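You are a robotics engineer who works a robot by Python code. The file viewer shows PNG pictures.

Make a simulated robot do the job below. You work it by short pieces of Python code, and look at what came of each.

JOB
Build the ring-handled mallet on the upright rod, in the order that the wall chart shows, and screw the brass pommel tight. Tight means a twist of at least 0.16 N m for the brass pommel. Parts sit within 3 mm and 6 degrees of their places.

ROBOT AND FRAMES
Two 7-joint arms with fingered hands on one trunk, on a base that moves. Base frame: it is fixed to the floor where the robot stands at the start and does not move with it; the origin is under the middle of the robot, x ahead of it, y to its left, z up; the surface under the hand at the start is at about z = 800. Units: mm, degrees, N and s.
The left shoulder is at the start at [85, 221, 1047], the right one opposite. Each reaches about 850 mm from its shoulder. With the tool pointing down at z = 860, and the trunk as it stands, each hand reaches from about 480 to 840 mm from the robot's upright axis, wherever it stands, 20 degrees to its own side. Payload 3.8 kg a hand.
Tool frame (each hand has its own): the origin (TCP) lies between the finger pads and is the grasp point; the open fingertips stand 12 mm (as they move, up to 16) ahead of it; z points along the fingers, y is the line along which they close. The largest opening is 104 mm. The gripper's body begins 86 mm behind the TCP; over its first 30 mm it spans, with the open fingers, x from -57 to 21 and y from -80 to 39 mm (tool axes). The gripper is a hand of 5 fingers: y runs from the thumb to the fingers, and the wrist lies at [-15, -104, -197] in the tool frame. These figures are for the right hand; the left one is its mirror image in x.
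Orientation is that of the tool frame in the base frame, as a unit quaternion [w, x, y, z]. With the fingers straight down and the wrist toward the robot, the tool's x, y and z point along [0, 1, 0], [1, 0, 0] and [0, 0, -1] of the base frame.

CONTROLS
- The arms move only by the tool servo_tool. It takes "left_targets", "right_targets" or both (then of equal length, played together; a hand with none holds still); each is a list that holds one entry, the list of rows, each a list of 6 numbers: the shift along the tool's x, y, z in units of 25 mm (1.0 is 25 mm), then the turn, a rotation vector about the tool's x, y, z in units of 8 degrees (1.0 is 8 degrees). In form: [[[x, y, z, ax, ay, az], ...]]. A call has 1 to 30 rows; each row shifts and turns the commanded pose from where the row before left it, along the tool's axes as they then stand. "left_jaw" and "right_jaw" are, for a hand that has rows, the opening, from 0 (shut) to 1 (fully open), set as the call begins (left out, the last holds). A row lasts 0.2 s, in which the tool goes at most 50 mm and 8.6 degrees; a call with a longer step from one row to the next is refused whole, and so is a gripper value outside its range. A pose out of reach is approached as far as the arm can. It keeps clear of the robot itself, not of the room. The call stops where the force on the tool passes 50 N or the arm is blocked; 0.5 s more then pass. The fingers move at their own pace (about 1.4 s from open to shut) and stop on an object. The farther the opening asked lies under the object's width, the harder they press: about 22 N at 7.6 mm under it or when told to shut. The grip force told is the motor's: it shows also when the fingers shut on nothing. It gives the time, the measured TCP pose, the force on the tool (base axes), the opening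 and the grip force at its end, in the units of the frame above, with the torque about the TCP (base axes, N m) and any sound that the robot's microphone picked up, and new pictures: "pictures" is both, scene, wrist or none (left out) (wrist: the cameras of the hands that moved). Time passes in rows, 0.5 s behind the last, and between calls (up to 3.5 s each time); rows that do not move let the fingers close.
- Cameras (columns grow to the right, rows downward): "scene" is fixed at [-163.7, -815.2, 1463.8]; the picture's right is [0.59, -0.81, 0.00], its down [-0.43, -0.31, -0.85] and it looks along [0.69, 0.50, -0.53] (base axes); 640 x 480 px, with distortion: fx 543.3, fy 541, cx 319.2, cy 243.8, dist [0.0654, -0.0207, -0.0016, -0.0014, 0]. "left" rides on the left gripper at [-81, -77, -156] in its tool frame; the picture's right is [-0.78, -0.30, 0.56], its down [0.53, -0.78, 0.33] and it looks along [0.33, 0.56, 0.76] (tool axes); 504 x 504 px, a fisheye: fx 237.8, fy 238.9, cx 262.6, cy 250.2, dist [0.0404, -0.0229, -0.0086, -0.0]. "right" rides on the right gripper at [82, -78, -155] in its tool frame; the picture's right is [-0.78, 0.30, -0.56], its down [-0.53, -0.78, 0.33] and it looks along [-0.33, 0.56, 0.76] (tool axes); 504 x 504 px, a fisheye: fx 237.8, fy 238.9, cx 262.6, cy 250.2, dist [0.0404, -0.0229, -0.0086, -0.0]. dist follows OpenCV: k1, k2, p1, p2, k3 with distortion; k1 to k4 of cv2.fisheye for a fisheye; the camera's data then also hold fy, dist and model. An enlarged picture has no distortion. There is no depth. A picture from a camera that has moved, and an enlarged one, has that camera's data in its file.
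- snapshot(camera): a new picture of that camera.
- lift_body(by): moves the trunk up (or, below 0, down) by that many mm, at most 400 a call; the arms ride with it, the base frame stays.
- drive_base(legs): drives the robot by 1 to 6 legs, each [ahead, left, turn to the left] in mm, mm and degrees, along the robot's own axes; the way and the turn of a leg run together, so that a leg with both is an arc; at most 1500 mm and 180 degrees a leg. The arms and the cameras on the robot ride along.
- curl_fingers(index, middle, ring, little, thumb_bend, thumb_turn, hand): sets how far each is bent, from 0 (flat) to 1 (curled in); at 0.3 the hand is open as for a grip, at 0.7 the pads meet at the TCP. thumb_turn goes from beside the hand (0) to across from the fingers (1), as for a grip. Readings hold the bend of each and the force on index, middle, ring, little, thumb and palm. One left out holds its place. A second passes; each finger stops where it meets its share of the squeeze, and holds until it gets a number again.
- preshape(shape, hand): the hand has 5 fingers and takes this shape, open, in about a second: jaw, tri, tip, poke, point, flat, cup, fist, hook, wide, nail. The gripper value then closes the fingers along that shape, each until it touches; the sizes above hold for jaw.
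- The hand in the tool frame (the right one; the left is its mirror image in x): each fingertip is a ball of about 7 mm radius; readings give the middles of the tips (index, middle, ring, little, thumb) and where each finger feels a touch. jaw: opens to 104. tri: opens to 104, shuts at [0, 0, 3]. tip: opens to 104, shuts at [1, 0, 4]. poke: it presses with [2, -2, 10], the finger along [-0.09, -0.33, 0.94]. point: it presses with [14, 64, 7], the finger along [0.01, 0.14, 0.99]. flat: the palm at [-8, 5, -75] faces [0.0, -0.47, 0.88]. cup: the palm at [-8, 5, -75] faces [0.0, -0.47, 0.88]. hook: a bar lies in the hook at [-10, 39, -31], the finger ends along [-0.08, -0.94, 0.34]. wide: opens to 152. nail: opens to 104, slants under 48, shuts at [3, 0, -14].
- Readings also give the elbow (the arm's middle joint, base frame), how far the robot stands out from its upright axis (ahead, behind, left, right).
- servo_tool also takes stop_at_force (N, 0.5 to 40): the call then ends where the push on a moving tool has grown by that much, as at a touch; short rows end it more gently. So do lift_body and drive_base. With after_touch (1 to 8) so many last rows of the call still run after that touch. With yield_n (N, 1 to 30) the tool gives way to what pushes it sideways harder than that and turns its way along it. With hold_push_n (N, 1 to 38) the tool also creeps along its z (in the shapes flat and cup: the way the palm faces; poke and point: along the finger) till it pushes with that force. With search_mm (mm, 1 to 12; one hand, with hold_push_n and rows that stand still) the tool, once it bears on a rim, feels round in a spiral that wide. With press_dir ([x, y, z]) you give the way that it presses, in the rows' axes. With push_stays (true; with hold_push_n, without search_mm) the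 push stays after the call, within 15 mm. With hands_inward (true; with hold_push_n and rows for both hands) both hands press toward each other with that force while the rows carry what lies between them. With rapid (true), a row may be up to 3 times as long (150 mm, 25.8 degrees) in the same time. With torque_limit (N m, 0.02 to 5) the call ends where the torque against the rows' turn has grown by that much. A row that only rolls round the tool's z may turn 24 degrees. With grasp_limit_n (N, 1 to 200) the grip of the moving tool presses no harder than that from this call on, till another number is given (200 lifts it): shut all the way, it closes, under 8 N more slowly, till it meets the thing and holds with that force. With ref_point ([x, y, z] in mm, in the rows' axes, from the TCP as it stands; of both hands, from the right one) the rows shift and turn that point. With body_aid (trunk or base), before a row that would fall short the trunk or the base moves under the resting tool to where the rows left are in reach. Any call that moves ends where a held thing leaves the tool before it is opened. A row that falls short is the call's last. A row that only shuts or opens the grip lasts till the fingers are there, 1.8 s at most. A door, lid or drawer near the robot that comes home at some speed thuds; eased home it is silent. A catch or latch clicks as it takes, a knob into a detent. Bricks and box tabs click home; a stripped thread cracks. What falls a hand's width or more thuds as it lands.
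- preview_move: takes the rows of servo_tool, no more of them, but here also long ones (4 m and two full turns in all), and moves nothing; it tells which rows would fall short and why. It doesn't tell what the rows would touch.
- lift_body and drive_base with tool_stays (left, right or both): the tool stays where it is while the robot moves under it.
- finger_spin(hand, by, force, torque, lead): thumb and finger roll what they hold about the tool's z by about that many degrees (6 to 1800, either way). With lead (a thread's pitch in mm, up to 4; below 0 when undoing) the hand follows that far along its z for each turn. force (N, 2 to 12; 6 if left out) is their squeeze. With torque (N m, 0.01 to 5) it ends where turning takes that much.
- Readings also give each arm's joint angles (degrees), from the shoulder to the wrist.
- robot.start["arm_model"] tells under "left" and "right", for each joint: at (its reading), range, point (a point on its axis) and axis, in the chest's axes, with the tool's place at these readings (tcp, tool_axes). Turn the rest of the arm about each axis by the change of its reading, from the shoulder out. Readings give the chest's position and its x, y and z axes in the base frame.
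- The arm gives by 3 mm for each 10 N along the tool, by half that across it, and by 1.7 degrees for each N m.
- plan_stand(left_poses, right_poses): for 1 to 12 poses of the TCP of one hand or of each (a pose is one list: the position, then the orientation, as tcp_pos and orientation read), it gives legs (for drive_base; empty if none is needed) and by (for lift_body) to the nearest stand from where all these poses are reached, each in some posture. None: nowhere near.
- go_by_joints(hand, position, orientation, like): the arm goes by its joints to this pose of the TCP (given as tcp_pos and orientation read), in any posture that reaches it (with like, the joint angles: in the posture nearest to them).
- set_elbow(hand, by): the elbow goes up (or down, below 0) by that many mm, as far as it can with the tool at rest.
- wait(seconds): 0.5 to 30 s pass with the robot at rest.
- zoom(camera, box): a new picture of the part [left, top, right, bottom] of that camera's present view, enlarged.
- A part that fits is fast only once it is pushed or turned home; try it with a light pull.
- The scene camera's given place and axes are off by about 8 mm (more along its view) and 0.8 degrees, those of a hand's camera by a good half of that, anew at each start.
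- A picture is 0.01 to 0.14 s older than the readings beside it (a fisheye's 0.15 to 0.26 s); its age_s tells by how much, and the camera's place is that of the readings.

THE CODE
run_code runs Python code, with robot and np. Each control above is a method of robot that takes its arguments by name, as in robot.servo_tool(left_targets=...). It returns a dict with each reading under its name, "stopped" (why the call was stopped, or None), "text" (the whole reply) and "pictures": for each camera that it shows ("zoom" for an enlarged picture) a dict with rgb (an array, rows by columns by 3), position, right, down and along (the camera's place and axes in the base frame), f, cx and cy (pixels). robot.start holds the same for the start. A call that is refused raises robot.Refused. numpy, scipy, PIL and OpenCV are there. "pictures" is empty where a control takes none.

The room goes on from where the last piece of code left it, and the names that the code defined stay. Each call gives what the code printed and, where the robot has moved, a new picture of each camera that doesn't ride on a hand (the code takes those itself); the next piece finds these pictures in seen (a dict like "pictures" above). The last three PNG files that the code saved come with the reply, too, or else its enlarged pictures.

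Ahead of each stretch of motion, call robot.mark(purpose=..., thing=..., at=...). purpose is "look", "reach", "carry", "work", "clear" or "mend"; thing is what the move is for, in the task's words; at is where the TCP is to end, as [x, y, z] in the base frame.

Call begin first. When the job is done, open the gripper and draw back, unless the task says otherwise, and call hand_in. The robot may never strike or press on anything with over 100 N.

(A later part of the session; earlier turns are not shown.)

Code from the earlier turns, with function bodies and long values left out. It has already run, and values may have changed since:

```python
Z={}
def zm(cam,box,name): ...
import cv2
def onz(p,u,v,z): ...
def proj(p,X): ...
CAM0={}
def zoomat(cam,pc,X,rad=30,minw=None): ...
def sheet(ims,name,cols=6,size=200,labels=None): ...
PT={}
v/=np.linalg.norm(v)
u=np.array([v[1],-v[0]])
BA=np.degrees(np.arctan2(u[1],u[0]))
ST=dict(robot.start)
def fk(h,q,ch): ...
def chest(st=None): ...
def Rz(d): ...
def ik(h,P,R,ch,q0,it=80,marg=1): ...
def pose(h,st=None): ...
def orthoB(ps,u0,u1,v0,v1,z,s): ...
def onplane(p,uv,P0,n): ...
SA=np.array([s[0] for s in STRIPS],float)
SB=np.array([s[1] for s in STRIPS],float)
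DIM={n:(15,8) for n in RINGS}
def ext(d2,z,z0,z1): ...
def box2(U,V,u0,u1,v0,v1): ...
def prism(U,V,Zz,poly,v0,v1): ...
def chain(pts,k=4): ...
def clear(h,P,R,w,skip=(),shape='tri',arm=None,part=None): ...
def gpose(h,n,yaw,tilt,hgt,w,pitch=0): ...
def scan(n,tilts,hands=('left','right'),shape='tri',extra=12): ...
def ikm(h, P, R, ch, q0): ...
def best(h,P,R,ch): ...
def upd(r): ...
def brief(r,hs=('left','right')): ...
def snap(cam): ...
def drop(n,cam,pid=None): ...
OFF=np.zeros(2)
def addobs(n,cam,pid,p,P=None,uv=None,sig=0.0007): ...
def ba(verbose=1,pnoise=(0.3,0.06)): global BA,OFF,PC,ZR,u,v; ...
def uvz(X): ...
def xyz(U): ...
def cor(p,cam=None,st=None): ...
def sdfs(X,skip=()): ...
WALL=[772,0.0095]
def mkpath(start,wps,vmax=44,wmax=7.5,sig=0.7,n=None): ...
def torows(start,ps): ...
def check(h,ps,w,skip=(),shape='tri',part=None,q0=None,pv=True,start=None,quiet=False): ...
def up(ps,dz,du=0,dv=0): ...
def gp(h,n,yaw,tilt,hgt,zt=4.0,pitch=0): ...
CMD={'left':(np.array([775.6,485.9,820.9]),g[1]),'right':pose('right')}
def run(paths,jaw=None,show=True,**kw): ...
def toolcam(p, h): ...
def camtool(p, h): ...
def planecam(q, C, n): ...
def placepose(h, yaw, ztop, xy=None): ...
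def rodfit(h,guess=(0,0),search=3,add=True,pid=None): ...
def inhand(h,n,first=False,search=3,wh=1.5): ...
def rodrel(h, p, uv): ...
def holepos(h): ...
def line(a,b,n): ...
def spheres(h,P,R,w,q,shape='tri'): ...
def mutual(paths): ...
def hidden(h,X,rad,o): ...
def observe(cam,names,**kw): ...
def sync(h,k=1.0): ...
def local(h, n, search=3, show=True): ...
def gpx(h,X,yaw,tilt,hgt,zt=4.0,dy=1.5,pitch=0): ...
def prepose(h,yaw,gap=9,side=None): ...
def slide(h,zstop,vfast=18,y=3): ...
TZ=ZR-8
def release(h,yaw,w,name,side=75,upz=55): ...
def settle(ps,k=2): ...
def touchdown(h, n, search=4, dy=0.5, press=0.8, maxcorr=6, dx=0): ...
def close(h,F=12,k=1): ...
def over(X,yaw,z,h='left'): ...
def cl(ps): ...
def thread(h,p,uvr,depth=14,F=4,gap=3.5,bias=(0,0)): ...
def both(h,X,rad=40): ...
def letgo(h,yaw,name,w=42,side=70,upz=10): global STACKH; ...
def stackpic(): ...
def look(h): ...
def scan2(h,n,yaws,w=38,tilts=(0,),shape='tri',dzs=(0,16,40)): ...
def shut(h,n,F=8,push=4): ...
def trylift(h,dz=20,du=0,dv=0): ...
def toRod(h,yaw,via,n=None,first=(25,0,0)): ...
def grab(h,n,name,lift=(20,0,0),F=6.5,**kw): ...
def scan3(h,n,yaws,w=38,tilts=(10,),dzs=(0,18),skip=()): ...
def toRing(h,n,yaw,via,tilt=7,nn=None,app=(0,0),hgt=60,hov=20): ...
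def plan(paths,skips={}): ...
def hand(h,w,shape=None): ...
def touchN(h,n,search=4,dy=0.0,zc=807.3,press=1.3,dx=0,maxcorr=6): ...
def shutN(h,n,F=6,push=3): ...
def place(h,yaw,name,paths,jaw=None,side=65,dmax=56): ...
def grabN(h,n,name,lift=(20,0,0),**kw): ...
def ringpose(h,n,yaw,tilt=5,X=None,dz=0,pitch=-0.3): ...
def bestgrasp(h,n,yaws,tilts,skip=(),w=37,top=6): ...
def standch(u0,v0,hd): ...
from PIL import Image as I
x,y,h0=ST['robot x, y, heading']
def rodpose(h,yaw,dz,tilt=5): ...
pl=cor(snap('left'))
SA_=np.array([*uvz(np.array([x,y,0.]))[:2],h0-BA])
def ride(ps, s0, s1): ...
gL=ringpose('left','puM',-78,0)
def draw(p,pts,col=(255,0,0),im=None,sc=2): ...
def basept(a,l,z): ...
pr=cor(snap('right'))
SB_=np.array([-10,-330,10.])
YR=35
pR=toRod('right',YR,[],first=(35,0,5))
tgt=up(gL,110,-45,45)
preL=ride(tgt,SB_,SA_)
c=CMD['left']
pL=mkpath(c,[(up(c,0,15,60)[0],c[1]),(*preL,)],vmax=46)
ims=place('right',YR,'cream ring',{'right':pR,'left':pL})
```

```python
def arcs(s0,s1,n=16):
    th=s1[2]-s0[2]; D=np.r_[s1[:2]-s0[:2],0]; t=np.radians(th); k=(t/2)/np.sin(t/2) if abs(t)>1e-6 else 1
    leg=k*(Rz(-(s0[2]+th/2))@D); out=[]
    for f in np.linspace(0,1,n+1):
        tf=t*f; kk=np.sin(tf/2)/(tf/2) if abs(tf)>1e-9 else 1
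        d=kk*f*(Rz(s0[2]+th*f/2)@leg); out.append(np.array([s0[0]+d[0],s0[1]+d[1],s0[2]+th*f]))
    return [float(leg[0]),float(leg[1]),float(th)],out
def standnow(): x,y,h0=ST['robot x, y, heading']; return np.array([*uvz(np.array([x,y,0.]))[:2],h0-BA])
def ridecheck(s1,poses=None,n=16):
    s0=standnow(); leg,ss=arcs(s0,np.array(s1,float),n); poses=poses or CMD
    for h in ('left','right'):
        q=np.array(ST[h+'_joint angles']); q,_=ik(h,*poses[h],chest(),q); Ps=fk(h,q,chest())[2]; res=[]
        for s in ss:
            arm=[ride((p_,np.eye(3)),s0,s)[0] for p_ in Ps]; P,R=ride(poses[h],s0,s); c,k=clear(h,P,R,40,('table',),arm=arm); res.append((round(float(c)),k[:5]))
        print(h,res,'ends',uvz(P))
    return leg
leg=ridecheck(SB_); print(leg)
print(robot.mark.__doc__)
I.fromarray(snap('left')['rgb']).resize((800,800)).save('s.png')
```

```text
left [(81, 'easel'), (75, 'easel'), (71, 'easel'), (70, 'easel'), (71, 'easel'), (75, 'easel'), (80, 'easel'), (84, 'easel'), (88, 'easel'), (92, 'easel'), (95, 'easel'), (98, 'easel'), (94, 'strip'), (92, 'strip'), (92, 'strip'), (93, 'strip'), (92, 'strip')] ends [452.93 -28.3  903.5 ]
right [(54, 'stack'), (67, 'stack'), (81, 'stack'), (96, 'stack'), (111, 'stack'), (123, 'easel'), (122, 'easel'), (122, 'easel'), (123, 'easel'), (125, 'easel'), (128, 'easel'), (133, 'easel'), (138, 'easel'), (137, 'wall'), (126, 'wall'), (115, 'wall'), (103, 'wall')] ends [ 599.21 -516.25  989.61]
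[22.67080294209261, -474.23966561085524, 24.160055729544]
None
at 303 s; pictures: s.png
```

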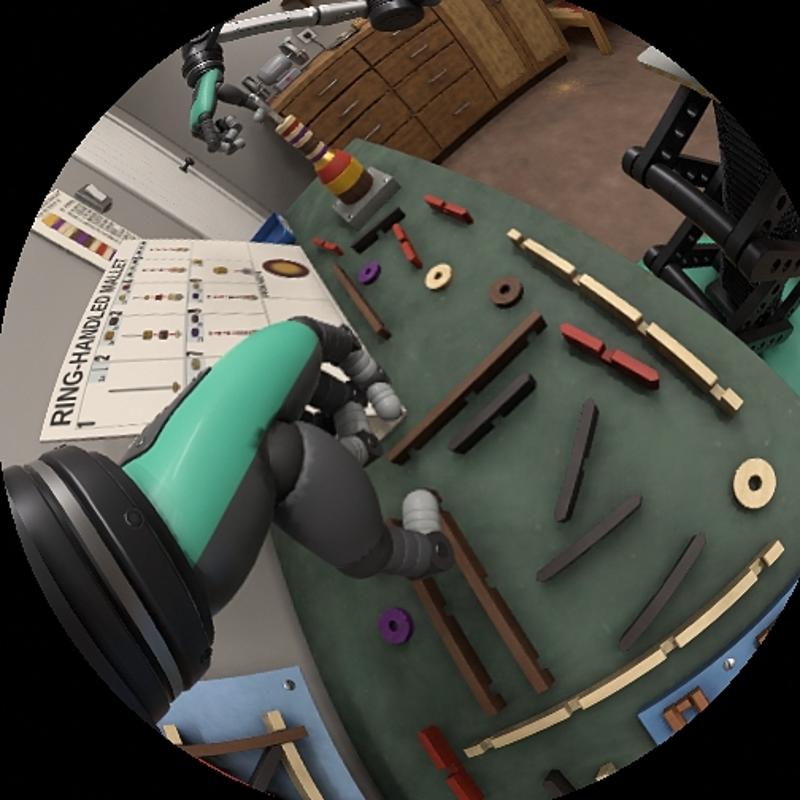

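```python
robot.mark(purpose='reach',thing='brown ring',at=[float(PT['brFar'][0]),float(PT['brFar'][1]),793.])
ST0=dict(ST)
r=upd(robot.drive_base(legs=[leg])); print(r['text'])
for h in ('left','right'): CMD[h]=pose(h)
print(standnow(),uvz(CMD['left'][0]),uvz(CMD['right'][0]))
sheet([snap('left')['rgb'],snap('right')['rgb']],'s.png',cols=2,size=700)
```

```text
time: 306.3
left_tcp_pos: [429.8, -154.3, 905.1]
left_orientation: [0.005, 1.0, -0.026, 0.002]
left_contact_force: [0.4, -0.4, 0.1]
left_wrist_torque: [0.03, 0.01, 0.01]
left_gripper_width: 40.3
left_gripper_force: 0.1
left_shape: nail
left_bend: [0.64, 0.93, 0.95, 0.96, 0.43, 1.0]
left_finger forces: [0.0, 0.0, 0.0, 0.1, 0.0, 0.0]
left_fingertips: [[-0.3, 26.9, -14.2], [8.9, -3.2, -46.8], [24.5, -7.0, -55.5], [36.8, -8.9, -61.3], [-1.3, -28.0, -14.7]]
left_joint angles: [105.0, 66.5, -82.8, 98.8, 122.4, -75.9, -57.5]
left_elbow: [174.4, 125.3, 1060.1]
right_tcp_pos: [441.3, -664.4, 989.6]
right_orientation: [-0.05, 0.392, 0.918, 0.014]
right_contact_force: [0.7, -0.5, -0.8]
right_wrist_torque: [0.0, 0.02, -0.03]
right_gripper_width: 40.3
right_gripper_force: 0.1
right_shape: nail
right_bend: [0.65, 0.93, 0.95, 0.97, 0.43, 1.0]
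right_finger forces: [0.0, 0.1, 0.0, 0.0, 0.0, 0.0]
right_fingertips: [[2.7, 26.9, -14.2], [-7.7, -3.8, -48.2], [-25.8, -6.8, -56.2], [-37.2, -8.1, -62.3], [1.2, -27.6, -15.5]]
right_joint angles: [80.4, 55.0, -32.2, 87.9, 92.6, -94.7, -19.5]
right_elbow: [123.8, -800.7, 1002.1]
trunk travel left (down, up): [-143.0, 313.0]
robot x, y, heading: [-93.8, -328.3, -5.1]
stands out: [632.0, 348.0, 544.0, 526.0]
chest position: [-49.2, -333.5, 1064.1]
chest axes: [[0.9635, -0.0863, -0.2535], [0.0894, 0.996, 0.0007], [0.2524, -0.0233, 0.9673]]
[ -11.55 -342.58    9.24] [452.64 -44.32 905.1 ] [ 590.12 -535.68  989.6 ]
at 306 s; pictures: scene, s.png
```

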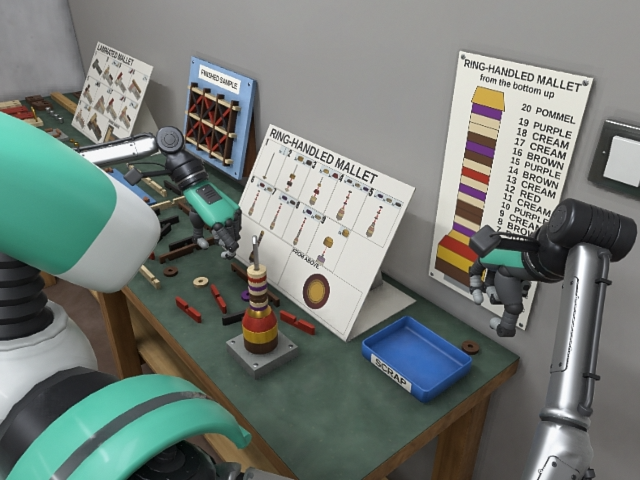

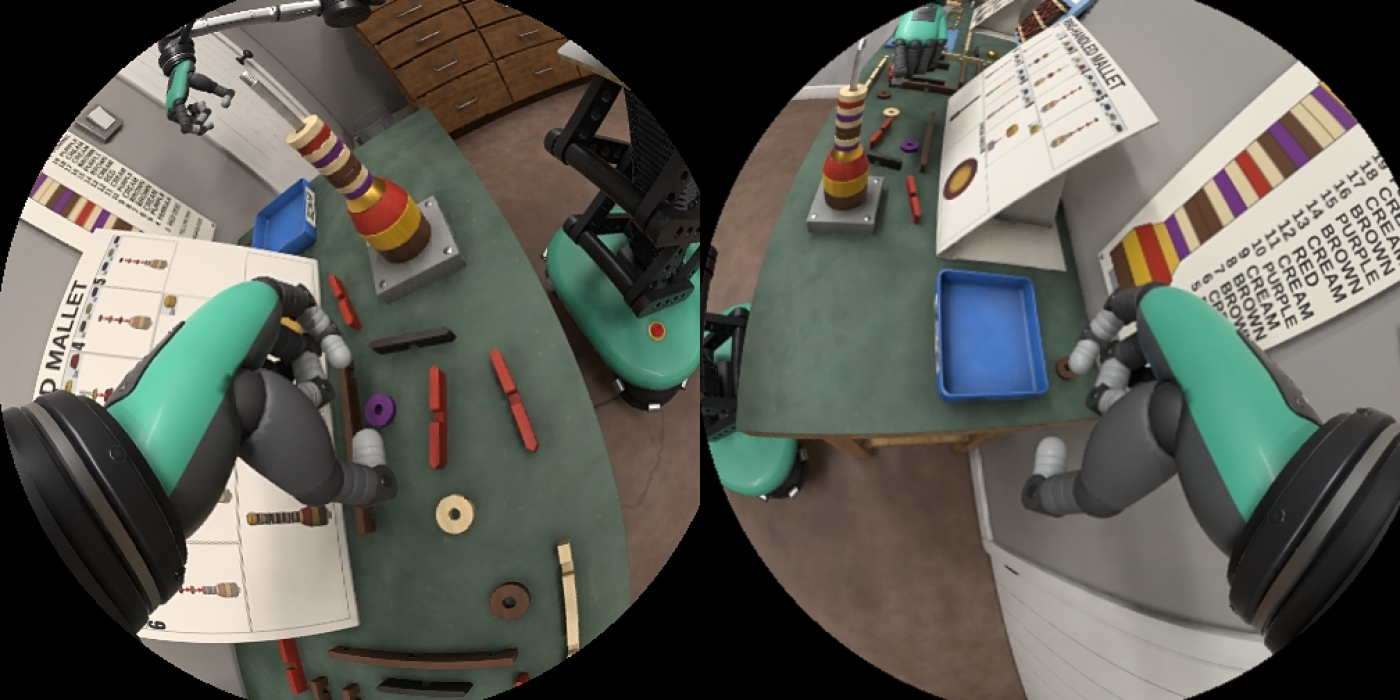

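```python
ims=[]; OB={}
for h,n,s in [('left','puM',7),('left','crA',7),('left','brL',7),('right','brFar',8)]:
    try:
        P_,vis=local(h,n,search=s); OB[n]=P_; ims.append(vis)
    except Exception as e: print(n,e)
for h in ('left','right'):
    p_=zoomat(h,cor(snap(h)),PT['rodtop'],25); Z['rod'+h]=p_; q=cor(p_)
    im=draw(q,[PT['rodtop'],PT['rodtop']-[0,0,60]],sc=1); ims.append(im); print(h,proj(q,PT['rodtop']),q['position'])
sheet(ims,'s.png',cols=3,size=504)
```

```text
local left puM d [ 4.1 -1.5  0. ] r 14.88 4.57 tool [40.28 36.24 95.2 ]
local left crA d [-0.01 -1.35  0.  ] r 14.92 4.55 tool [ 11.02 -72.71  93.89]
local left brL d [-0.42 -1.25  0.  ] r 14.76 4.68 tool [  -3.23 -152.74   92.96]
local right brFar d [ 1.27 -1.06  0.  ] r 14.77 4.44 tool [-79.78 141.49 168.95]
left [[300.03 333.52]] [ 355.21  -69.98 1057.77]
right [[332.88 131.32]] [ 350.32 -669.67 1152.95]
at 306 s; pictures: s.png
```

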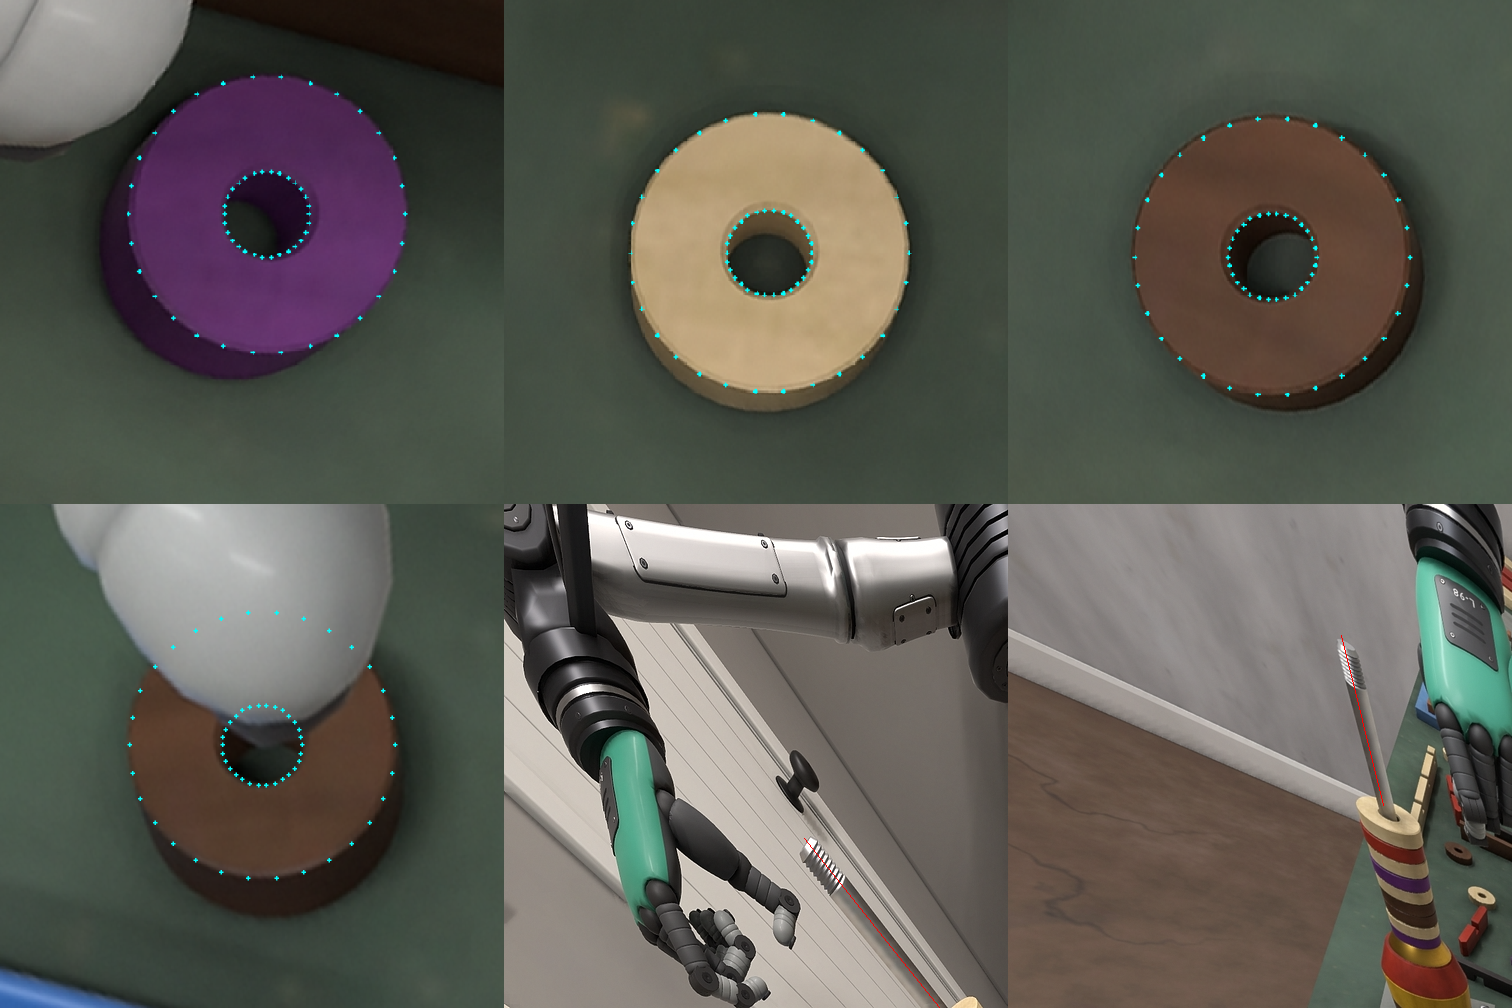

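```python
sh=np.array([0.3,-1.1,0])
for n in PT: PT[n]=PT[n]+sh
OFF=OFF-np.array([sh[:2]@u,sh[:2]@v])
for n in OB: PT[n][:2]=OB[n][:2]
a=zm('scene',[420,270,540,360],'a'); b=zm('right',[260,140,360,240],'b'); c_=zm('scene',[560,100,640,200],'c'); d_=zm('left',[40,60,120,140],'d')
print(a['rgb'].shape,b['rgb'].shape,c_['rgb'].shape,d_['rgb'].shape)
S=np.zeros((1008,1150,3),np.uint8)
S[:a['rgb'].shape[0],:a['rgb'].shape[1]]=a['rgb']; S[:504,640:1144]=b['rgb']; S[504:504+c_['rgb'].shape[0],:c_['rgb'].shape[1]]=c_['rgb']; S[504:,640:1144]=d_['rgb']
I.fromarray(S).save('s.png')
import os
for f in 'abcd': os.remove(f+'.png')
```

```text
(480, 640, 3) (504, 504, 3) (480, 640, 3) (504, 504, 3)
at 306 s; pictures: s.png
```

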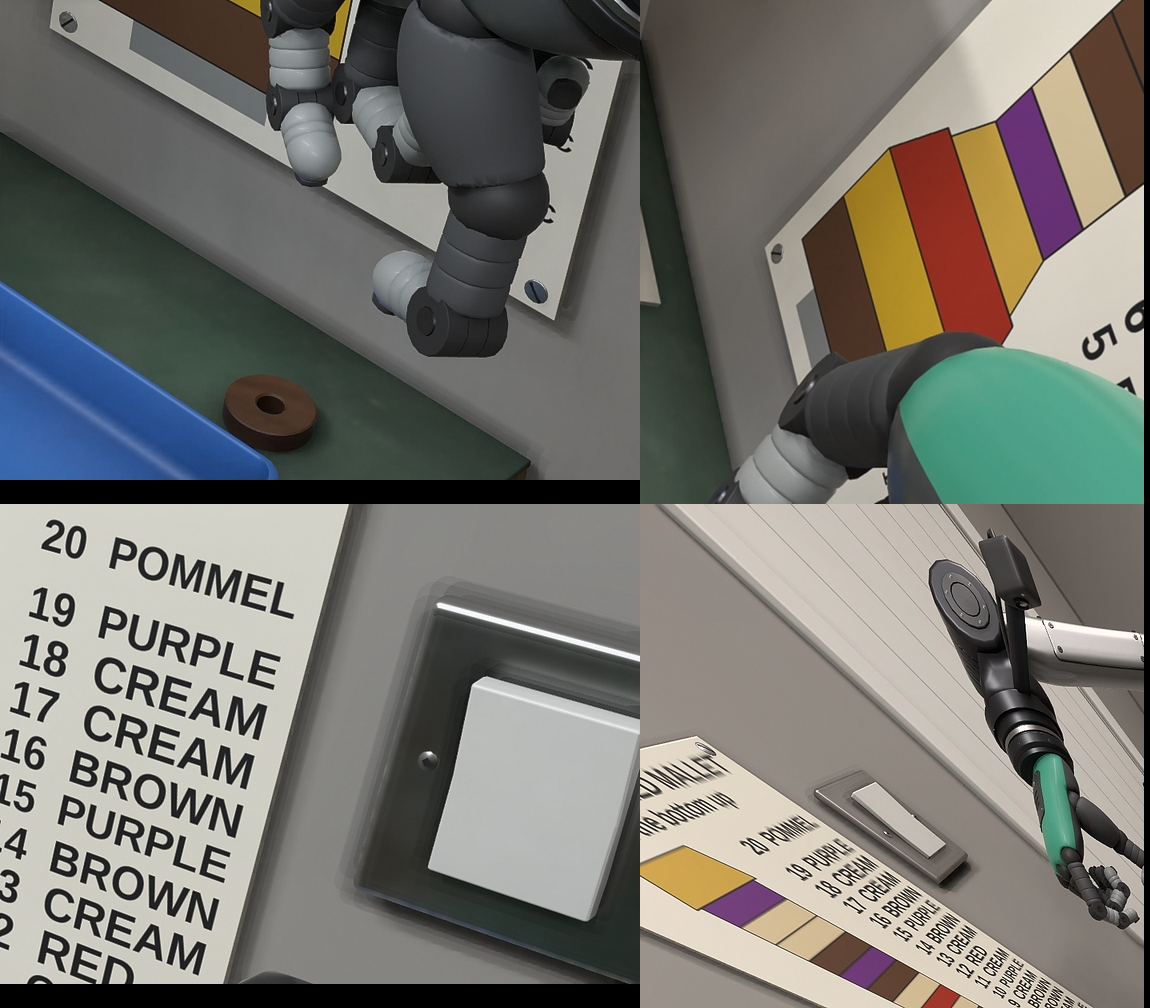

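```python
def rayof(q,px): 
    d=q['along']+q['right']*(px[0]-q['cx'])/q['f']+q['down']*(px[1]-q['cy'])/q['f']; return q['position'],d/np.linalg.norm(d)
def tri2(rays):
    A=sum(np.eye(3)-np.outer(d,d) for o,d in rays); b=sum((np.eye(3)-np.outer(d,d))@o for o,d in rays); X=np.linalg.solve(A,b)
    return X,[round(float(np.linalg.norm(np.cross(X-o,d))),1) for o,d in rays]
for p_,cam in ((a,'scene'),(b,'right'),(c_,'scene'),(d_,'left')): p_['cam']=cam
qa,qb,qc,qd=[cor(p_) for p_ in (a,b,c_,d_)]
X,e=tri2([rayof(qa,(68,20)),rayof(qb,(777-640,254))]); print('screw',uvz(X),e)
X,e=tri2([rayof(qa,(50,28)),rayof(qb,(766-640,245))]); print('corner',uvz(X),e)
X,e=tri2([rayof(qc,(428,760-504)),rayof(qd,(887-640,833-504))]); print('switch screw',uvz(X),e)
X,e=tri2([rayof(qc,(471,686-504)),rayof(qd,(853-640,792-504))]); print('rocker top left',uvz(X),e)
for px in [(0,133),(250,290),(530,462)]: print('bench back edge',uvz(onz(qa,*px,TZ)))
for px in [(645-640,50),(690-640,250),(733-640,460)]: print('bench back edge R',uvz(onz(qb,*px,TZ)))
print(DIM)
```

```text
screw [ 774.9  -306.61  863.17] [0.6, 0.6]
corner [ 777.21 -296.71  854.54] [0.5, 0.5]
switch screw [ 758.92 -555.42 1195.26] [0.5, 0.5]
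rocker top left [ 748.86 -564.49 1221.67] [0.5, 0.5]
bench back edge [ 770.29 -285.7   802.21]
bench back edge [ 767.9  -404.    802.21]
bench back edge [ 767.19 -517.17  802.21]
bench back edge R [ 777.16 -134.02  802.21]
bench back edge R [ 776.51 -261.3   802.21]
bench back edge R [ 773.55 -376.09  802.21]
{'red': (15, 8), 'brL': (15, 8), 'crA': (15, 8), 'crB': (15, 8), 'puM': (15, 8), 'brM': (15, 8), 'crBoard': (15, 8), 'puFar': (15, 8), 'brR': (15, 8), 'puR1': (15, 8), 'crR1': (15, 8), 'crR2': (15, 8), 'puR2': (15, 8), 'brFar': (15, 8), 'crFar': (15, 8), 'yellow': (30, 24), 'brown': (30, 23), 'redD': (29, 22), 'ferr': (20, 10), 'pom': (17, 22)}
at 306 s; pictures: none, as the robot has not moved
```

```python
_sdfs0=sdfs
def sdfs(X,skip=()):
    D=_sdfs0(X,skip); U,V,Zz=X[:,:2]@u+OFF[0],X[:,:2]@v+OFF[1],X[:,2]
    D['switch']=ext(box2(U,V,746,800,-650,-545),Zz,1140,1250); return D
WALL[0]=770
bestgrasp('right','brFar',range(80,112,4),(-12,-15,-18,-21))
bestgrasp('left','puM',range(-120,-20,4),(-8,-4,0,4),top=12)
p_=zoomat('left',cor(snap('left')),PT['puM']+np.r_[-20*u+20*v,0],100); q=cor(p_); im=None
for a_,b_ in zip(SA,SB):
    if np.linalg.norm((a_+b_)/2-uvz(PT['puM'])[:2])<200: im=draw(q,[xyz([*a_,TZ+16]),xyz([*b_,TZ+16])],(0,255,255),im)
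I.fromarray(im).save('s.png'); print(uvz(PT['puM']))
```

```text
brFar right yaw 96 tilt -21 wall:11 tray:12 easel1:95
brFar right yaw 100 tilt -21 tray:9 wall:11 easel1:97
brFar right yaw 92 tilt -21 wall:9 tray:14 easel1:94
brFar right yaw 100 tilt -18 wall:9 tray:11 easel1:96
brFar right yaw 96 tilt -18 wall:9 tray:14 easel1:95
brFar right yaw 88 tilt -21 wall:8 tray:17 easel1:92
puM left yaw -76 tilt -8 strip:8 easel1:20 crA:41
puM left yaw -76 tilt -4 strip:8 easel1:17 crA:41
puM left yaw -80 tilt -4 strip:8 easel1:17 crA:43
puM left yaw -80 tilt -8 strip:7 easel1:21 crA:42
puM left yaw -84 tilt -4 strip:7 easel1:18 crA:44
puM left yaw -72 tilt -8 strip:6 easel1:20 crA:40
puM left yaw -84 tilt 0 strip:6 easel1:15 crA:45
puM left yaw -80 tilt 0 strip:6 easel1:14 crA:43
puM left yaw -76 tilt 0 strip:6 easel1:14 crA:41
puM left yaw -88 tilt 0 strip:6 easel1:16 crA:47
puM left yaw -84 tilt -8 strip:6 easel1:22 crA:44
puM left yaw -88 tilt -4 strip:6 easel1:19 crA:47
[499.63 -72.6  810.21]
at 306 s; pictures: s.png
```

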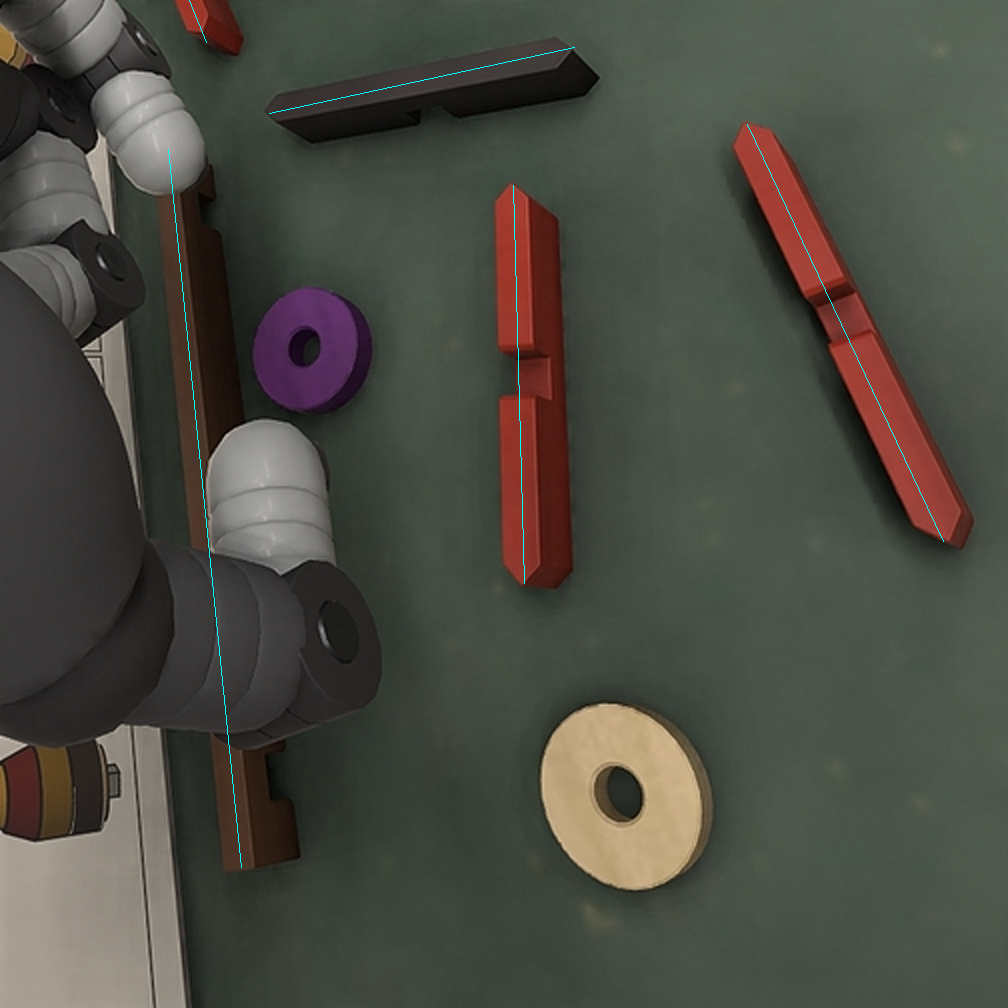

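```python
sync('right',1); sync('left',1)
gR=ringpose('right','brFar',94,-19)
pR=settle(mkpath(CMD['right'],[(*up(gR,70,-22,-8),),(*up(gR,24,-4,0),16)]))
gL=ringpose('left','puM',-79,-2)
pL=settle(mkpath(CMD['left'],[(*up(gL,55,-10,5),20),(*up(gL,24),14)],n=len(pR)-2))
print(plan({'right':pR,'left':pL},{'right':('brFar',),'left':('puM',)}))
for i in range(len(pR)): print(uvz(pR[i][0]),clear('right',*pR[i],39,('table','brFar')),uvz(pL[i][0]),clear('left',*pL[i],39,('table','puM')))
```

```text
right 14 rows; clear [(13, 'wall', 11), (13, 'wall', 12), (13, 'wall', 13)] ik err 0.2 q [78.0, 32.0, -41.0, 57.0, 84.0, -76.0, -81.0] elbow [ 195.38 -716.69  956.54]
left 14 rows; clear [(16, 'strip', 11), (16, 'strip', 12), (16, 'strip', 13)] ik err 0.2 q [98.0, 57.0, -87.0, 91.0, 118.0, -65.0, -63.0] elbow [ 212.64   93.46 1033.01]
mutual 322 at 11
True
[ 593.95 -532.6   984.76] (np.float64(107.4550830708572), 'wall') [453.5  -44.39 903.26] (np.float64(91.4917982318588), 'strip')
[ 605.97 -524.23  971.37] (np.float64(98.89202873014028), 'wall') [457.12 -46.58 898.14] (np.float64(86.34874238195171), 'strip')
[ 623.08 -512.32  952.3 ] (np.float64(87.37332402525749), 'wall') [463.09 -50.17 889.7 ] (np.float64(77.9198027793297), 'strip')
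[ 640.68 -500.07  932.69] (np.float64(74.3274984699566), 'wall') [470.39 -54.57 879.38] (np.float64(68.08423727755938), 'strip')
[ 658.28 -487.81  913.07] (np.float64(60.952822369181604), 'wall') [477.81 -59.03 868.89] (np.float64(59.24712904991047), 'strip')
[ 675.89 -475.55  893.45] (np.float64(48.209166695331874), 'wall') [484.91 -63.28 858.52] (np.float64(52.04869930508443), 'strip')
[ 692.22 -464.32  874.46] (np.float64(36.71516781671562), 'wall') [490.81 -66.74 848.54] (np.float64(45.70072572149359), 'strip')
[ 703.38 -457.24  858.03] (np.float64(28.299822646919097), 'wall') [494.91 -69.01 839.41] (np.float64(36.933431414633226), 'strip')
[ 709.67 -454.09  844.  ] (np.float64(22.502152307822712), 'wall') [498.   -70.6  830.52] (np.float64(28.050045050302366), 'strip')
[ 714.81 -451.8   830.88] (np.float64(17.388546458805195), 'wall') [500.38 -71.78 823.17] (np.float64(21.105512545141632), 'strip')
[ 718.39 -450.22  821.74] (np.float64(13.827293871840766), 'wall') [501.74 -72.46 818.94] (np.float64(17.33159440045853), 'strip')
[ 719.49 -449.72  818.92] (np.float64(12.728063885922438), 'wall') [502.18 -72.68 817.58] (np.float64(16.168742944061822), 'strip')
[ 719.49 -449.72  818.92] (np.float64(12.728063885922438), 'wall') [502.18 -72.68 817.58] (np.float64(16.168742944061822), 'strip')
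[ 719.49 -449.72  818.92] (np.float64(12.728063885922438), 'wall') [502.18 -72.68 817.58] (np.float64(16.168742944061822), 'strip')
at 306 s; pictures: scene
```

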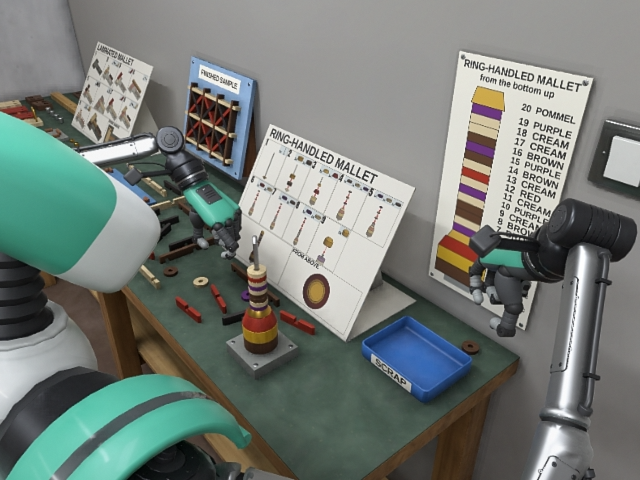

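```python
robot.mark(purpose='reach',thing='brown ring',at=gR[0].tolist())
r=run({'right':pR,'left':pL},jaw={'right':39,'left':39})
P1,v1=local('right','brFar',4); P2,v2=local('left','puM',4)
ims=[v1,zoomat('right',cor(snap('right')),PT['brFar']+[0,0,15],70)['rgb'],zoomat('scene',cor(CAM0['scene'],'scene'),PT['brFar']+[0,0,40],80)['rgb'][:,80:560],v2,zoomat('left',cor(snap('left')),PT['puM']+[0,0,10],70)['rgb'],zoomat('scene',cor(CAM0['scene'],'scene'),PT['puM']+[0,0,20],70)['rgb'][:,80:560]]
sheet(ims,'s.png',cols=3,size=480)
```

```text
t 309.2 stopped: None
  right tcp [586.7, -612.9, 819.4] F [0.0, -0.1, -1.0] T [0.02, -0.03, 0.0] w 40.2 grip 0.0 ff [0.1, 0.1, 0.1, 0.0, 0.0, 0.1] 
    q [77.9, 32.3, -39.7, 58.4, 82.9, -77.6, -79.9] elbow [196.7, -716.2, 949.7] tips [[2.7, 26.9, -14.2], [-7.7, -3.8, -48.2], [0.9, -26.7, -15.2]]
  left tcp [471.2, -194.9, 818.0] F [0.4, 0.5, -0.6] T [-0.02, -0.01, 0.0] w 40.3 grip 0.0 ff [0.0, 0.1, 0.1, 0.0, 0.1, 0.1] 
    q [98.5, 57.1, -86.1, 91.6, 117.3, -66.1, -61.5] elbow [214.0, 97.3, 1026.1] tips [[-0.3, 26.9, -14.2], [8.9, -3.2, -46.8], [-1.3, -28.0, -14.7]]
   ["left joints allow a turn about the tool's z of: [120.0, -210.0]", "right joints allow a turn about the tool's z of: [220.0, -30.0]"]
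   err right [-1.53  1.37  0.48] [0.17, 0.18, -0.03]
   err left [0.13 0.25 0.42] [0.01, -0.07, 0.25]
local right brFar d [-2.92  2.31  0.  ] r 14.86 4.53 tool [ 8.32 -0.48  6.8 ]
local left puM d [-0.17  1.71  0.  ] r 14.78 4.56 tool [-3.47 -2.29  7.34]
at 309 s; pictures: scene, s.png
```

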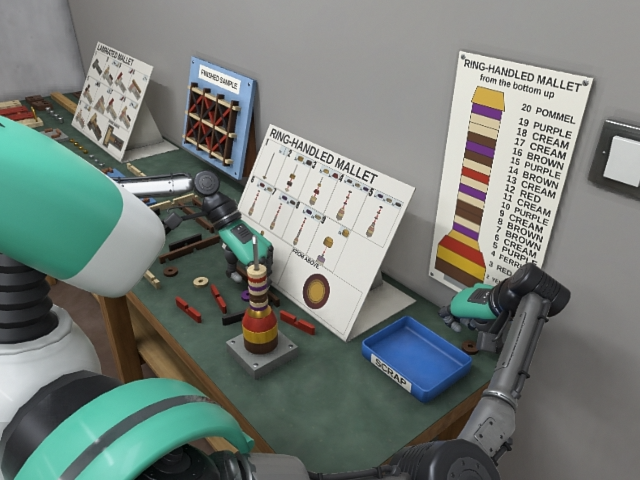

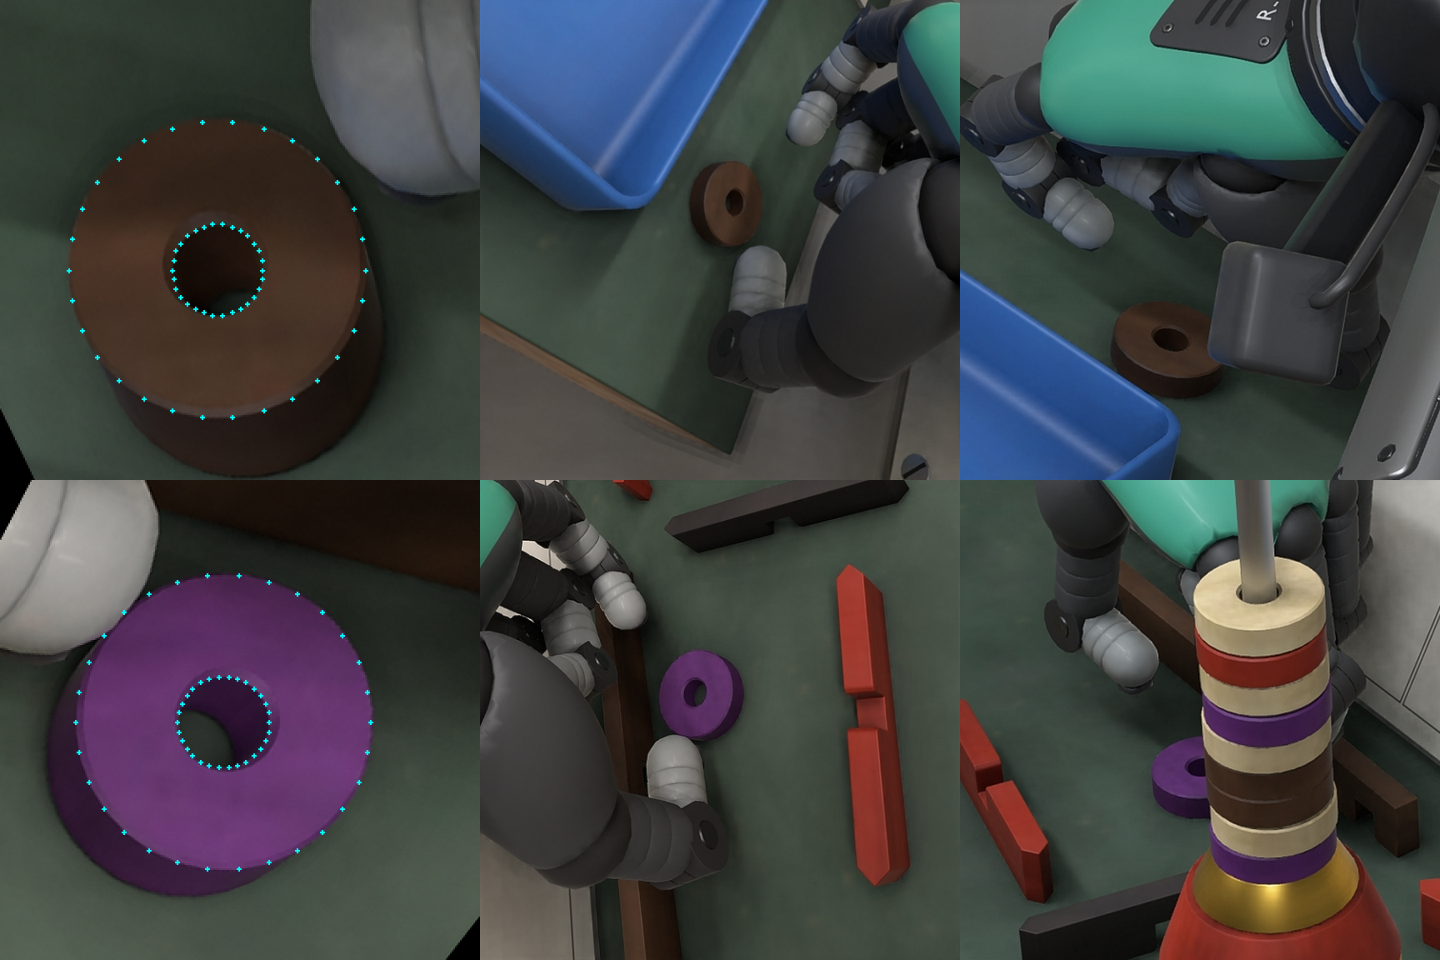

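```python
PT['brFar'][:2]=P1[:2]; PT['puM'][:2]=P2[:2]
v1=grabN('right','brFar','brown ring',lift=(22,-6,0))
sheet([v1]+both('right',holepos('right')),'s.png',cols=3,size=450)
```

```text
seen [ 0.04 -0.01  0.  ] r 14.88 4.52 move [  0.46  -0.77 -26.24]
t 310.9 stopped: None
  right tcp [588.5, -612.7, 794.1] F [1.1, 0.2, 2.9] T [0.06, 0.02, -0.05] w 40.3 grip 0.1 ff [2.9, 0.0, 0.1, 0.0, 0.0, 0.0] 
    q [75.8, 31.6, -39.5, 57.1, 82.7, -75.4, -82.0] elbow [193.9, -712.6, 940.2] tips [[2.7, 26.9, -14.2], [-7.7, -3.8, -48.2], [0.9, -26.7, -15.2]]
   ["right joints allow a turn about the tool's z of: [220.0, -30.0]"]
   err right [-0.19  2.33  1.43] [0.29, 0.15, -0.02]
t 313.0 stopped: None
  right tcp [587.5, -613.6, 795.9] F [0.3, 0.0, 4.4] T [0.02, 0.0, -0.01] w 24.9 grip 6.2 ff [8.3, 0.0, 0.0, 0.0, 6.6, 0.0] 
    q [75.8, 31.6, -39.6, 57.1, 82.6, -75.5, -81.9] elbow [195.3, -715.7, 939.5] tips [[2.2, 18.5, -14.3], [-7.3, -3.9, -56.9], [3.0, -20.4, -15.1]]
   ["right joints allow a turn about the tool's z of: [220.0, -30.0]"]
   err right [-1.19  1.43  3.23] [0.17, 0.16, -0.04]
in hand right brFar C [1.36, -0.45, -16.73] moved [-0.27, -2.3, 0.07] r 14.79 4.47
t 314.3 stopped: None
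  right tcp [581.2, -611.4, 814.8] F [0.5, 0.2, -0.2] T [-0.02, 0.0, 0.0] w 24.8 grip 2.9 ff [3.3, 0.0, 0.0, 0.0, 3.3, 0.0] 
    q [76.3, 33.0, -39.0, 60.6, 82.6, -77.3, -79.1] elbow [193.5, -719.6, 946.7] tips [[1.5, 19.3, -12.8], [-8.1, -4.9, -53.4], [2.9, -20.9, -15.1]]
   ["right joints allow a turn about the tool's z of: [220.0, -40.0]"]
   err right [-0.49  0.71 -3.1 ] [-0.11, 0.01, -0.02]
in hand right brFar C [0.34, 0.27, -15.81] moved [-1.2, 0.72, 0.41] r 14.73 4.45
width 24.9 -> 24.8
Traceback (most recent call last):
  File "code128", line 2, in <module>
    v1=grabN('right','brFar','brown ring',lift=(22,-6,0))
  File "code108", line 12, in grabN
    if np.linalg.norm((HELD[h]['C']-C0)[:2])>1.0: sheet([v0,v1],'s.png',cols=2,size=450); raise RuntimeError('shifted')
                                                                                          ^^^^^^^^^^^^^^^^^^^^^^^^^^^^^
RuntimeError: shifted
at 314 s; pictures: scene, s.png
```

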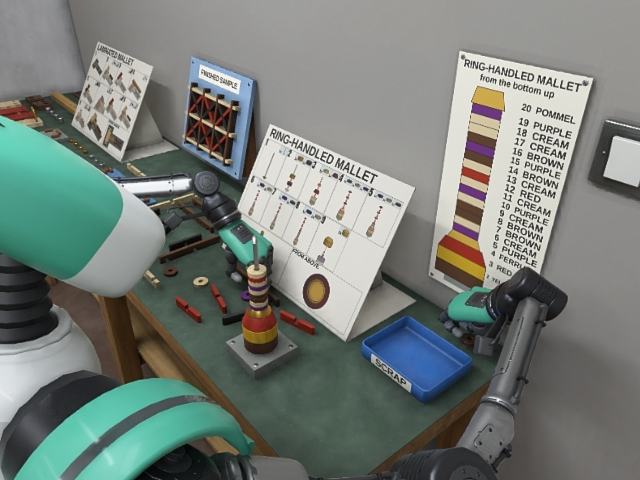

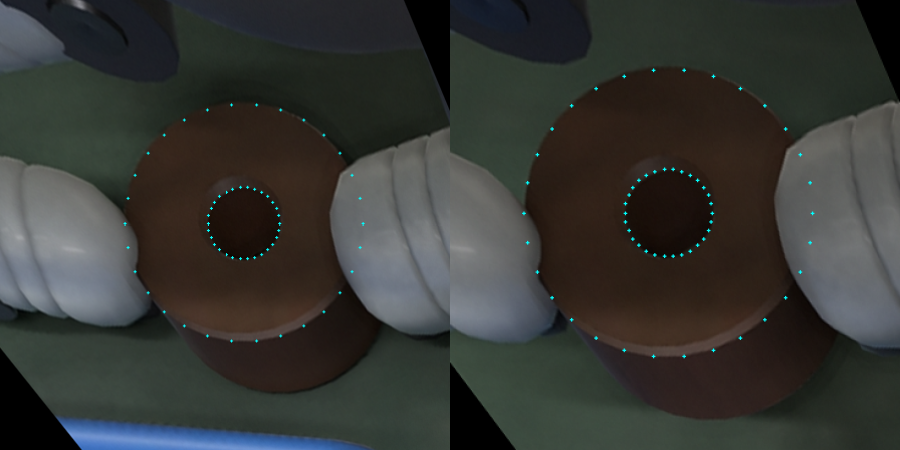

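```python
v1=grabN('left','puM','purple ring',lift=(26,-4,2))
v2=inhand('right','brFar')
sheet([v1]+both('left',holepos('left'))+[v2]+both('right',holepos('right')),'s.png',cols=3,size=450)
```

```text
seen [-0.1   0.08  0.  ] r 14.79 4.57 move [ -1.16   1.06 -25.77]
t 315.6 stopped: None
  left tcp [470.4, -194.1, 793.0] F [-0.5, -0.1, 1.3] T [-0.05, -0.02, -0.02] w 40.6 grip 0.1 ff [1.5, 0.1, 0.1, 0.1, 0.0, 0.1] 
    q [95.7, 57.0, -86.4, 91.1, 116.5, -63.9, -63.2] elbow [210.8, 98.2, 1018.0] tips [[-0.3, 26.9, -14.2], [8.9, -3.2, -46.8], [-1.3, -28.0, -14.7]]
   ["left joints allow a turn about the tool's z of: [130.0, -200.0]"]
   err left [ 0.49 -0.01  1.18] [-0.1, 0.04, 0.13]
t 317.9 stopped: None
  left tcp [470.0, -193.7, 792.9] F [-0.1, 0.5, 1.5] T [-0.04, -0.01, 0.0] w 24.5 grip 5.9 ff [7.4, 0.0, 0.0, 0.0, 6.5, 0.0] 
    q [95.7, 57.0, -86.3, 91.2, 116.4, -64.0, -63.1] elbow [210.8, 98.2, 1018.0] tips [[-3.0, 19.9, -14.2], [9.0, -3.7, -57.9], [-1.7, -20.9, -14.9]]
   ["left joints allow a turn about the tool's z of: [130.0, -200.0]"]
   err left [0.09 0.39 1.08] [0.01, 0.04, 0.13]
in hand left puM C [-2.45, -3.06, -18.14] moved [-1.68, -2.89, -0.08] r 14.78 4.52
t 319.2 stopped: None
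  left tcp [467.5, -189.5, 819.4] F [-0.1, -0.1, -0.6] T [0.02, 0.0, 0.03] w 23.8 grip 6.4 ff [5.8, 0.0, 0.0, 0.0, 5.8, 0.0] 
    q [97.4, 58.3, -84.7, 92.8, 116.6, -66.5, -61.2] elbow [207.4, 99.8, 1022.4] tips [[-2.0, 19.0, -13.5], [9.6, -1.9, -59.2], [-1.7, -20.9, -14.9]]
   ["left joints allow a turn about the tool's z of: [130.0, -210.0]"]
   err left [0.88 1.27 0.5 ] [-0.01, -0.11, 0.11]
in hand left puM C [-2.37, -3.05, -17.78] moved [0.09, 0.02, 0.0] r 14.76 4.50
width 24.5 -> 23.8
in hand right brFar C [0.33, 0.25, -15.81] moved [-0.0, -0.01, 0.0] r 14.73 4.44
at 319 s; pictures: scene, s.png
```

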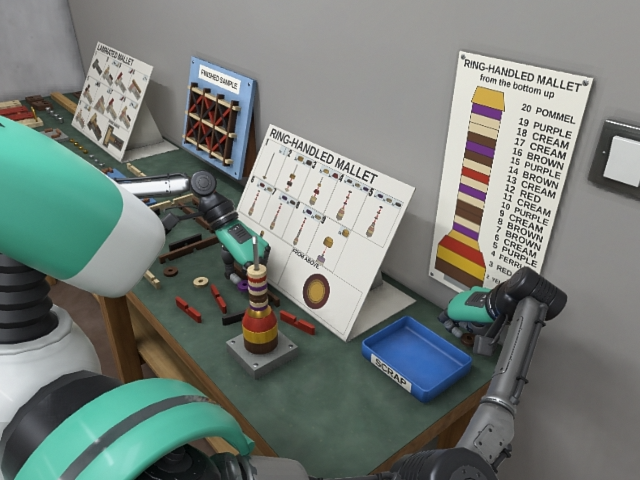

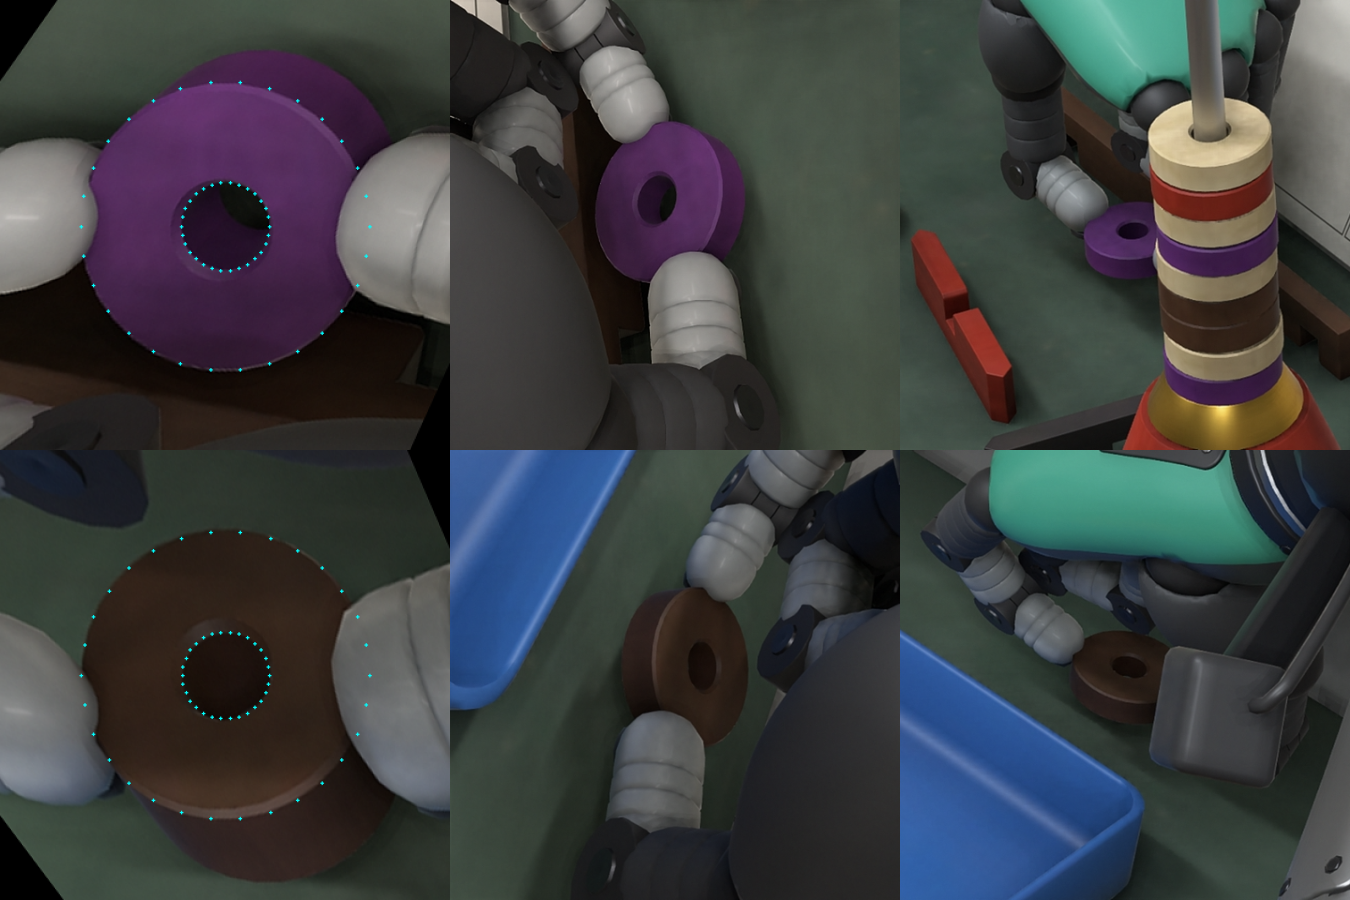

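```python
sync('right',0.8); YR=60
c=CMD['right']
pR=toRod('right',YR,[(*up(c,72,-40,0),32)],first=(32,-8,0))
print(plan({'right':pR},{'right':('rod',)})); mutual({'right':pR})
for ps in pR: print(uvz(ps[0]),clear('right',*ps,26,('table',),part=18))
```

```text
right 16 rows; clear [(18, 'tray', 0), (24, 'tray', 1), (37, 'tray', 2)] ik err 0.1 q [99.0, 16.0, -51.0, 113.0, 60.0, -106.0, 22.0] elbow [ 251.37 -640.3  1035.53]
True
mutual 156 at 13
[ 711.99 -448.62  821.5 ] (np.float64(17.893040629851875), 'tray')
[ 706.63 -448.62  838.18] (np.float64(15.214129957482243), 'tray')
[ 693.76 -448.45  861.51] (np.float64(17.512432805075505), 'tray')
[ 673.61 -442.79  885.67] (np.float64(35.671093952090814), 'tray')
[ 648.76 -423.39  909.45] (np.float64(59.445287951043156), 'tray')
[ 621.87 -396.49  932.94] (np.float64(56.36438761677951), 'easel1')
[ 594.84 -369.1   956.42] (np.float64(56.47922490119504), 'easel1')
[ 567.81 -341.7   979.9 ] (np.float64(67.44061169353297), 'easel1')
[ 540.79 -314.31 1003.38] (np.float64(93.62990033579148), 'easel1')
[ 513.8  -287.03 1026.67] (np.float64(72.70408670223885), 'rod')
[ 488.08 -262.95 1044.33] (np.float64(51.984758565861725), 'rod')
[ 465.73 -246.75 1048.61] (np.float64(24.620101698471508), 'rod')
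[ 450.53 -237.79 1046.72] (np.float64(6.8868830489350685), 'rod')
[ 445.86 -235.09 1046.  ] (np.float64(1.4518337104104972), 'rod')
[ 445.86 -235.09 1046.  ] (np.float64(1.4518337104104972), 'rod')
[ 445.86 -235.09 1046.  ] (np.float64(1.4518337104104972), 'rod')
at 319 s; pictures: scene
```

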